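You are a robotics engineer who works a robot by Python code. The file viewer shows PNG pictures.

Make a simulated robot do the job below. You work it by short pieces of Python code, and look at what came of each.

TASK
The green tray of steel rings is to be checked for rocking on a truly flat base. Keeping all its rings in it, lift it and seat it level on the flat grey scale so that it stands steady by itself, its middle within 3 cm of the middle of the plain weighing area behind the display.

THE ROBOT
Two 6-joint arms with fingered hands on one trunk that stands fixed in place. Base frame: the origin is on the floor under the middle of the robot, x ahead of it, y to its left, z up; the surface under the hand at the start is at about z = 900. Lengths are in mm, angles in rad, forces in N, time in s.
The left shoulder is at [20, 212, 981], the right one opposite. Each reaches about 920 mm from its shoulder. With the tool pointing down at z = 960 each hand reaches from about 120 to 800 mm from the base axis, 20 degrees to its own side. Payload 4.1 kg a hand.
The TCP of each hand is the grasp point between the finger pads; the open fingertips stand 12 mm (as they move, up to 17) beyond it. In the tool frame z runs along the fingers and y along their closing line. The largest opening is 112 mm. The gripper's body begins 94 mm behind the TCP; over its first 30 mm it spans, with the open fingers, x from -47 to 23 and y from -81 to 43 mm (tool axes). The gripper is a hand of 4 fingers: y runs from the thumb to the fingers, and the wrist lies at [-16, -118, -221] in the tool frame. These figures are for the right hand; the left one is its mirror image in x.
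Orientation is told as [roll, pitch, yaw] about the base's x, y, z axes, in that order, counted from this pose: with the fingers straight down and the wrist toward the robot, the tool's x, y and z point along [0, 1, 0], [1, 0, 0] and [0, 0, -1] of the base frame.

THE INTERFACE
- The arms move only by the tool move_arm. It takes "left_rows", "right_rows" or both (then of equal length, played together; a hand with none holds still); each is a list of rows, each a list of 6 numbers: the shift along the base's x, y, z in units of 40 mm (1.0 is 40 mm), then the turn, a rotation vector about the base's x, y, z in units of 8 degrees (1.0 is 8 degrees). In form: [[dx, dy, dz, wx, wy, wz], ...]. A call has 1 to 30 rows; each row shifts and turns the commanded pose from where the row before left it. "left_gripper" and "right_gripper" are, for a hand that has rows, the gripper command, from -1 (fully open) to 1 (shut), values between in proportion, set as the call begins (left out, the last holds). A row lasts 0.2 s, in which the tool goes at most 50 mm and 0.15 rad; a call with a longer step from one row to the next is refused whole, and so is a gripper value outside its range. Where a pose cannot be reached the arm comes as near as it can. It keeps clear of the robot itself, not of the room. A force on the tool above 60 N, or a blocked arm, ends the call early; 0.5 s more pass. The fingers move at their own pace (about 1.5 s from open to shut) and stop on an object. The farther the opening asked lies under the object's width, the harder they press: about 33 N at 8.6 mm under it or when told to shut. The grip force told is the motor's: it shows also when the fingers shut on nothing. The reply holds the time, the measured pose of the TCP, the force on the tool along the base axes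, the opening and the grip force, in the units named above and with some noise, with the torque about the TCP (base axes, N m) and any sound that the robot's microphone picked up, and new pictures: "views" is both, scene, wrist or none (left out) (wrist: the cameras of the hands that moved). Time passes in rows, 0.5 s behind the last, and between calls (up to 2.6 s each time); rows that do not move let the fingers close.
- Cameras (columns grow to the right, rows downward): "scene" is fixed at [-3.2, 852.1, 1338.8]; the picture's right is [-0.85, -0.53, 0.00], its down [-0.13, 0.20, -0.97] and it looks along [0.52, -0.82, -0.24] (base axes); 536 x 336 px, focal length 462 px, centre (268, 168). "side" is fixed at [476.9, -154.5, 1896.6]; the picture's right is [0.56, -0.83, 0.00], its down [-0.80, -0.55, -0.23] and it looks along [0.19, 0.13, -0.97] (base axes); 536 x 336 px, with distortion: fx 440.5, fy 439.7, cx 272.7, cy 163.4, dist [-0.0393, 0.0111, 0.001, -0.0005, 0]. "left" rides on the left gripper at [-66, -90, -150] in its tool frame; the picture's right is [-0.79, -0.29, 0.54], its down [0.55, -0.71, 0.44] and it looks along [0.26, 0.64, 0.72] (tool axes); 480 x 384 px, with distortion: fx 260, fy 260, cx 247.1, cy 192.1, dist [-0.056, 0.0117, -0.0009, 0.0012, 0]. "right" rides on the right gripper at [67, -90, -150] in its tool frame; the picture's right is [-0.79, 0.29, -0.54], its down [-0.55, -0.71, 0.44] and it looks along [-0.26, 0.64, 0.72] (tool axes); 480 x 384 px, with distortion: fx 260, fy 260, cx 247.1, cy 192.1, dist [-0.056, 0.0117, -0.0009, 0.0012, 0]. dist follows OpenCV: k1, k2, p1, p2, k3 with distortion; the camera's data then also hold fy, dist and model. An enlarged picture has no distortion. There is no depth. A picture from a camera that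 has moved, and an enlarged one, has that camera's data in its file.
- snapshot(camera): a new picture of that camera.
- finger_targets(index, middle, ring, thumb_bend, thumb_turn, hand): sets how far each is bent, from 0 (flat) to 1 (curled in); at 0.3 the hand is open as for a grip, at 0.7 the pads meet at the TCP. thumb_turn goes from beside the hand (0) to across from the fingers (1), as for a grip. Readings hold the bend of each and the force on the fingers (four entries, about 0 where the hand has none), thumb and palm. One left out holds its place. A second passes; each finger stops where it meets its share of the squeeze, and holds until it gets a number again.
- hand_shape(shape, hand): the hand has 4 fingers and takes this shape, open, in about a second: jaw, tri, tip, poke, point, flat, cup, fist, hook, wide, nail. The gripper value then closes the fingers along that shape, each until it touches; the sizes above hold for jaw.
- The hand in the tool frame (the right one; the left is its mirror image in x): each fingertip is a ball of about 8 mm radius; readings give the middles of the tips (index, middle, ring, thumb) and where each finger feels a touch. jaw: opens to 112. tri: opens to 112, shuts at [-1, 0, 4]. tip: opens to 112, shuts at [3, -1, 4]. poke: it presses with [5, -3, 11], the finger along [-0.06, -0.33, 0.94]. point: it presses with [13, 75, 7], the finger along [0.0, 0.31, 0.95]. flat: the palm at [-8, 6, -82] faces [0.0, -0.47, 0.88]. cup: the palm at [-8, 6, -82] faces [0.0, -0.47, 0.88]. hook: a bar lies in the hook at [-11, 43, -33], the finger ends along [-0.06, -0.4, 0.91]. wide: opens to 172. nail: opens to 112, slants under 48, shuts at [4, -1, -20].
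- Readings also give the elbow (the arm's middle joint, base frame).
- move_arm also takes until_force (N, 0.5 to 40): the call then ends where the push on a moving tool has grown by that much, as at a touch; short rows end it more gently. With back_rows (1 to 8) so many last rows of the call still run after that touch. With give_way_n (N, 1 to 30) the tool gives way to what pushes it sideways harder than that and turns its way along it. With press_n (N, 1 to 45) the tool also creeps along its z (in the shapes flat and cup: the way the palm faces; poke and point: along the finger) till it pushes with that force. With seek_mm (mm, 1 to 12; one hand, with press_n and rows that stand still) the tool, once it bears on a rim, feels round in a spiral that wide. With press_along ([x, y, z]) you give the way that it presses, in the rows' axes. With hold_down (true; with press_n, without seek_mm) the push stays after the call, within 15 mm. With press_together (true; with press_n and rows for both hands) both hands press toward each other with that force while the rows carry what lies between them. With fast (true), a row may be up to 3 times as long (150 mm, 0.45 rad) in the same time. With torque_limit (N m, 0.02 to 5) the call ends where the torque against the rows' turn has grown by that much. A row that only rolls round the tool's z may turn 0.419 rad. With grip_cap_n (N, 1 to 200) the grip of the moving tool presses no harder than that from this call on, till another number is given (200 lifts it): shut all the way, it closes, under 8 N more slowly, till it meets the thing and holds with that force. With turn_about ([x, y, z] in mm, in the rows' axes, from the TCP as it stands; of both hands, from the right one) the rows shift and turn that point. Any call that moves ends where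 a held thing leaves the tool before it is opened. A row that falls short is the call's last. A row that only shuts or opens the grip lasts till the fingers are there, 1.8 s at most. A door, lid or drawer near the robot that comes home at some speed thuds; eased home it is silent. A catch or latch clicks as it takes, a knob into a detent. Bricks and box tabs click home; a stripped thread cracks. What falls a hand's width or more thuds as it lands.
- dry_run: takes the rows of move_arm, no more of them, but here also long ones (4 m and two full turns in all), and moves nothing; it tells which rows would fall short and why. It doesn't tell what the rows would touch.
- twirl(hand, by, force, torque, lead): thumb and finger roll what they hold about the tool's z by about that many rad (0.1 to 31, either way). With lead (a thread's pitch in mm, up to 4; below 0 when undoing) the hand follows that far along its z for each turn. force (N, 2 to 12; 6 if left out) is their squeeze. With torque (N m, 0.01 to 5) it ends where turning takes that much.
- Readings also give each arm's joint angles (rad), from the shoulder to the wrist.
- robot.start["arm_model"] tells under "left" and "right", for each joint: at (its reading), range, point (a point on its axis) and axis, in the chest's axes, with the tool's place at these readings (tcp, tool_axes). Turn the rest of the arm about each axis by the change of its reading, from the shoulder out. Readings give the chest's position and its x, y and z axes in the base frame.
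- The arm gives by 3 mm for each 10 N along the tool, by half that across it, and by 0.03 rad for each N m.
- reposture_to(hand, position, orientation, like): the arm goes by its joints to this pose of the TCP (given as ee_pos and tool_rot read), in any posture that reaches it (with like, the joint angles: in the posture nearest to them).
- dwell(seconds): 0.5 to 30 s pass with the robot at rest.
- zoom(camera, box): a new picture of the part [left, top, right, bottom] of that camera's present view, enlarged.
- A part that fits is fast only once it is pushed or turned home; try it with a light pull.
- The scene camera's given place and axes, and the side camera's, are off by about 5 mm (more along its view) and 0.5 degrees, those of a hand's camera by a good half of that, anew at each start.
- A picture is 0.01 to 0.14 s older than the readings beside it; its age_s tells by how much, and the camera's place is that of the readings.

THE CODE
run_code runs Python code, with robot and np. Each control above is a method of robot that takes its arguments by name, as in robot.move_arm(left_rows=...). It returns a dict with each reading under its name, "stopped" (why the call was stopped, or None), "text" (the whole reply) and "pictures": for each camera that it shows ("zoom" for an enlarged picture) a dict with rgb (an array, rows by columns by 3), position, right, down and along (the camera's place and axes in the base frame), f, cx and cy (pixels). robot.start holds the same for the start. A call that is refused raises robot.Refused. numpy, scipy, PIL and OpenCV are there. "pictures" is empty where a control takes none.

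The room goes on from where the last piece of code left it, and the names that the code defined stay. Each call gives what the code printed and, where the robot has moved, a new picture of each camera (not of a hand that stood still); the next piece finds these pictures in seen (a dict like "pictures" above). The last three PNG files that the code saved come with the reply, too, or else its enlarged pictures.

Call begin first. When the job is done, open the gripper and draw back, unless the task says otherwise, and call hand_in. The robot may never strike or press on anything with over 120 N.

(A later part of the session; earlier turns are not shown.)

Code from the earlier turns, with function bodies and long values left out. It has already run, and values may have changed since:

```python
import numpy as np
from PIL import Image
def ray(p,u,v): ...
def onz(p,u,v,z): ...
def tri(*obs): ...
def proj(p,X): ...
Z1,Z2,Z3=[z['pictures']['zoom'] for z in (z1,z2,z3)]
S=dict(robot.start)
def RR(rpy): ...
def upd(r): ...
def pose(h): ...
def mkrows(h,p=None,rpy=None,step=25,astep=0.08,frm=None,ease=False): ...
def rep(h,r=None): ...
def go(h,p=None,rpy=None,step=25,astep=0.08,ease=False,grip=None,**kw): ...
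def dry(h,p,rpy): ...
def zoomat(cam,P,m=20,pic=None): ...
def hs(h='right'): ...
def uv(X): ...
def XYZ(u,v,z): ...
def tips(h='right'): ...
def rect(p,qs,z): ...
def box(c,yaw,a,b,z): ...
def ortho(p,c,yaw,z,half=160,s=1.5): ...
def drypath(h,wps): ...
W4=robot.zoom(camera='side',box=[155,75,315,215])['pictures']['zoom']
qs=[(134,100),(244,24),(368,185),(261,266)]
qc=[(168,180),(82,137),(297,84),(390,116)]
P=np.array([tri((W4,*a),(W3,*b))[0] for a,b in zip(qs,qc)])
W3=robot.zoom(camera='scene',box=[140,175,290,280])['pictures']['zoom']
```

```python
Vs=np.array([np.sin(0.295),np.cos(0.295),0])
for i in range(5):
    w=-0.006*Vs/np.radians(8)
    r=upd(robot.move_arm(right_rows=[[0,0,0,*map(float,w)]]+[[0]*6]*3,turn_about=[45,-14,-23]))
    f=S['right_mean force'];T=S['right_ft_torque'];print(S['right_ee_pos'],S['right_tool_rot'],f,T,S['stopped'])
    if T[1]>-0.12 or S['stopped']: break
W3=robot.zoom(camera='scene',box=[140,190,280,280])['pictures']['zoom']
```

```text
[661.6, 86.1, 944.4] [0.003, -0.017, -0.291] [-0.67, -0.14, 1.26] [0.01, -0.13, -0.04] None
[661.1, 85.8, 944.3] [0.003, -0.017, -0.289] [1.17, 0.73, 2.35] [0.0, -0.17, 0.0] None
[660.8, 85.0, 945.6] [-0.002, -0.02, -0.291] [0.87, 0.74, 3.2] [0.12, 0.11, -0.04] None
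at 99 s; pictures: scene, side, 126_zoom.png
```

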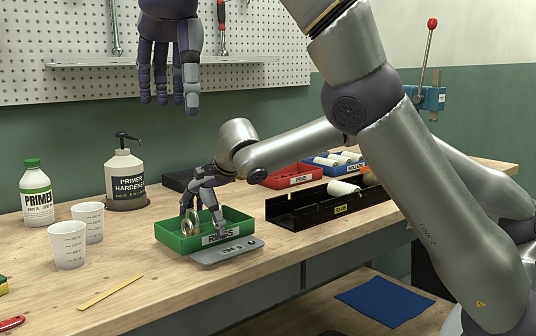

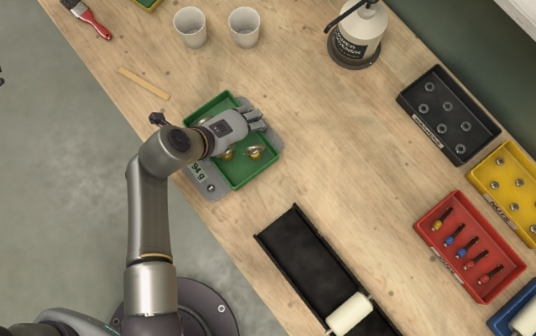

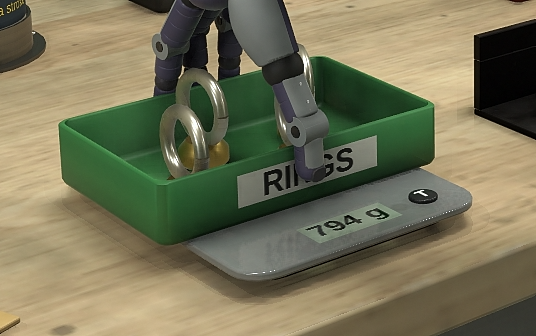

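```python
upd(robot.move_arm(right_rows=[[0]*6]*3,right_gripper=-0.5,grip_cap_n=6));rep('right')
upd(robot.move_arm(right_rows=[[0]*6]*4,right_gripper=-0.8));rep('right');print(S.get('right_touch'))
if S['right_width']>148 and max(S['right_finger forces'])<0.6:
    p=pose('right')[0]
    go('right',p+[0,0,40],None,step=5,until_force=3)
    if not S['stopped']: go('right',p+[-8,2,95],None,step=12)
W3=robot.zoom(camera='scene',box=[140,170,290,280])['pictures']['zoom']
```

```text
t 101.3 stopped None {'ee_pos': [660.8, 85.0, 945.6], 'tool_rot': [0.0, -0.019, -0.289], 'ft_force': [0.3, -0.7, -0.3], 'ft_torque': [0.01, 0.01, 0.04], 'width': 130.2, 'gripper_force': 0.1, 'finger forces': [2.1, 1.3, 1.6, 0.0, 5.4, 0.1]}
t 102.7 stopped None {'ee_pos': [660.7, 85.0, 945.8], 'tool_rot': [-0.002, -0.02, -0.291], 'ft_force': [-0.6, -1.0, -0.5], 'ft_torque': [-0.03, -0.02, 0.03], 'width': 154.8, 'gripper_force': 0.1, 'finger forces': [0.1, 0.0, 0.0, 0.0, 0.0, 0.1]}
[[13.1, 64.5, -12.3], [-11.4, 63.5, -1.0], [-35.2, 64.2, -11.0], [-0.5, -65.8, -12.5]]
t 104.8 stopped None {'ee_pos': [661.5, 85.4, 982.1], 'tool_rot': [0.0, -0.02, -0.289], 'ft_force': [-0.3, -0.3, -0.2], 'ft_torque': [0.01, 0.03, 0.02], 'width': 154.8, 'gripper_force': 0.0, 'finger forces': [0.0, 0.0, 0.1, 0.1, 0.1, 0.0]}
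t 106.2 stopped None {'ee_pos': [651.2, 86.7, 1040.5], 'tool_rot': [-0.002, -0.019, -0.289], 'ft_force': [0.6, 0.4, 0.5], 'ft_torque': [0.0, -0.03, -0.01], 'width': 154.8, 'gripper_force': 0.0, 'finger forces': [0.0, 0.0, 0.0, 0.0, 0.1, 0.0]}
at 106 s; pictures: scene, right, side, 132_zoom.png
```

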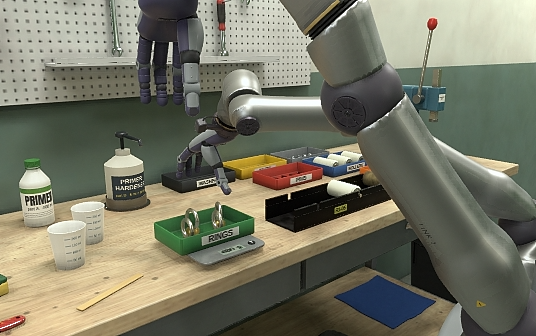

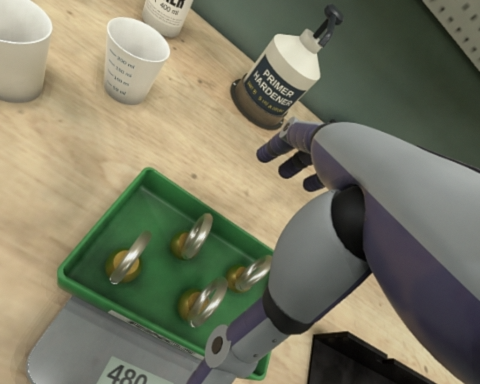

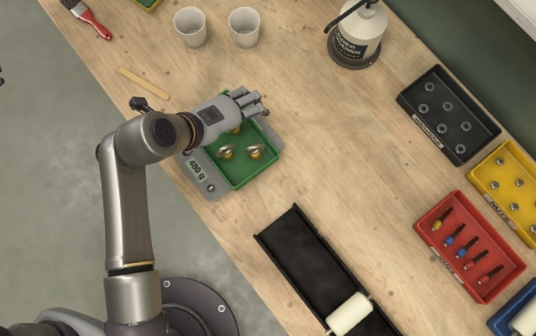

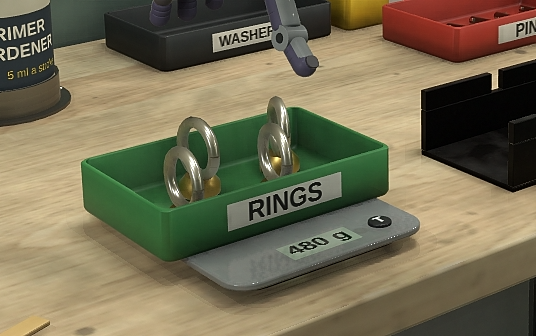

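```python
dry('right',[500,-200,1150],[0,0,-0.15])
go('right',[590,20,1110],[0,0,-0.25],step=20)
go('right',[500,-200,1150],[0,0,-0.15],step=25)
upd(robot.dwell(seconds=3))
E1=robot.zoom(camera='side',box=[155,80,300,215])['pictures']['zoom']
E2=robot.zoom(camera='scene',box=[140,185,285,280])['pictures']['zoom']
Image.fromarray(np.hstack([ortho(Z2,[654.5,77.3],-0.295,925),ortho(E1,[654.5,77.3],-0.295,925),ortho(E1,[654.5,77.3],-0.295,965)])).save('o.png')
Image.fromarray(E1['rgb']).save('e1.png');Image.fromarray(E2['rgb']).save('e2.png')
```

```text
[500, -200, 1150] [0, 0, -0.15] every row is in reach
right fingertips at the last pose, as now bent (base frame): [[586.0, -199.0, 1161.0], [584.0, -224.0, 1160.0], [579.0, -249.0, 1165.0], [416.0, -187.0, 1162.0]]
t 107.8 stopped None {'ee_pos': [590.3, 19.7, 1109.6], 'tool_rot': [0.004, -0.009, -0.25], 'ft_force': [-0.3, 0.5, -0.5], 'ft_torque': [0.02, 0.02, 0.0], 'width': 154.8, 'gripper_force': 0.1, 'finger forces': [0.0, 0.0, 0.0, 0.1, 0.0, 0.0]}
t 110.3 stopped None {'ee_pos': [501.2, -199.7, 1149.9], 'tool_rot': [0.002, 0.006, -0.152], 'ft_force': [-0.5, -0.6, 0.2], 'ft_torque': [0.01, -0.02, 0.03], 'width': 154.8, 'gripper_force': 0.0, 'finger forces': [0.1, 0.1, 0.0, 0.0, 0.1, 0.1]}
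at 113 s; pictures: scene, right, side, o.png, e1.png, e2.png
```

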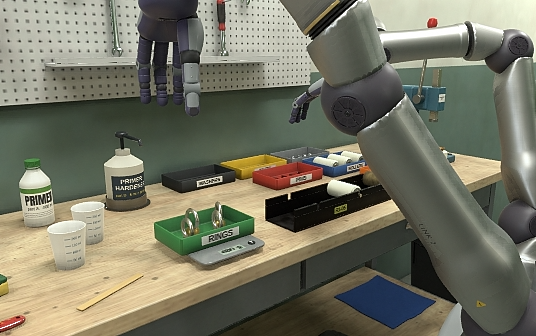

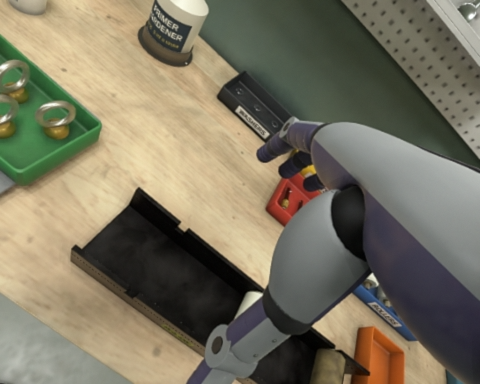

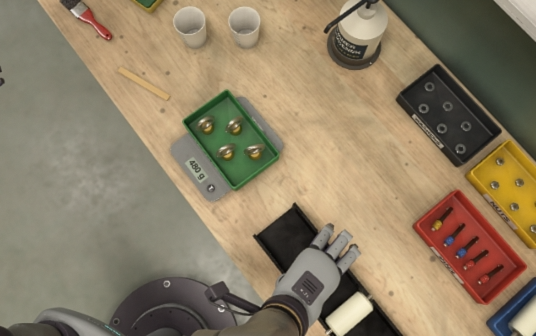

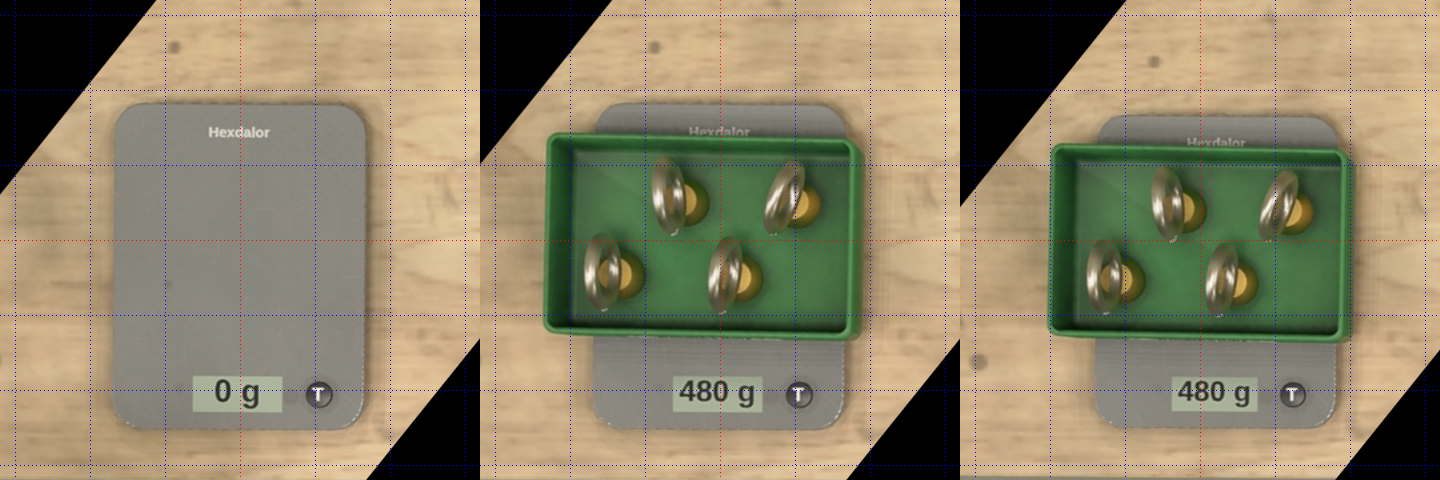

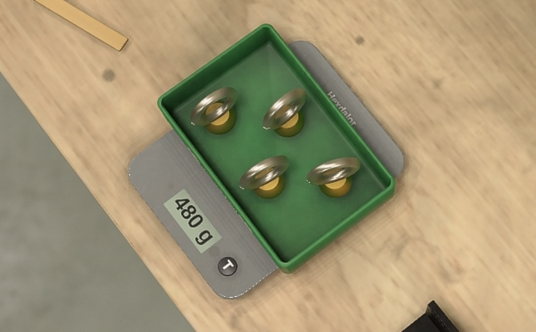

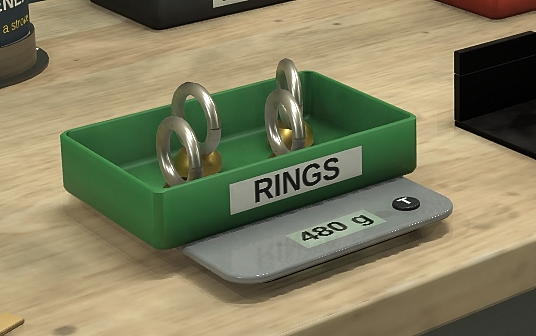

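Request:
hand_in()

```text
Handed in.
```

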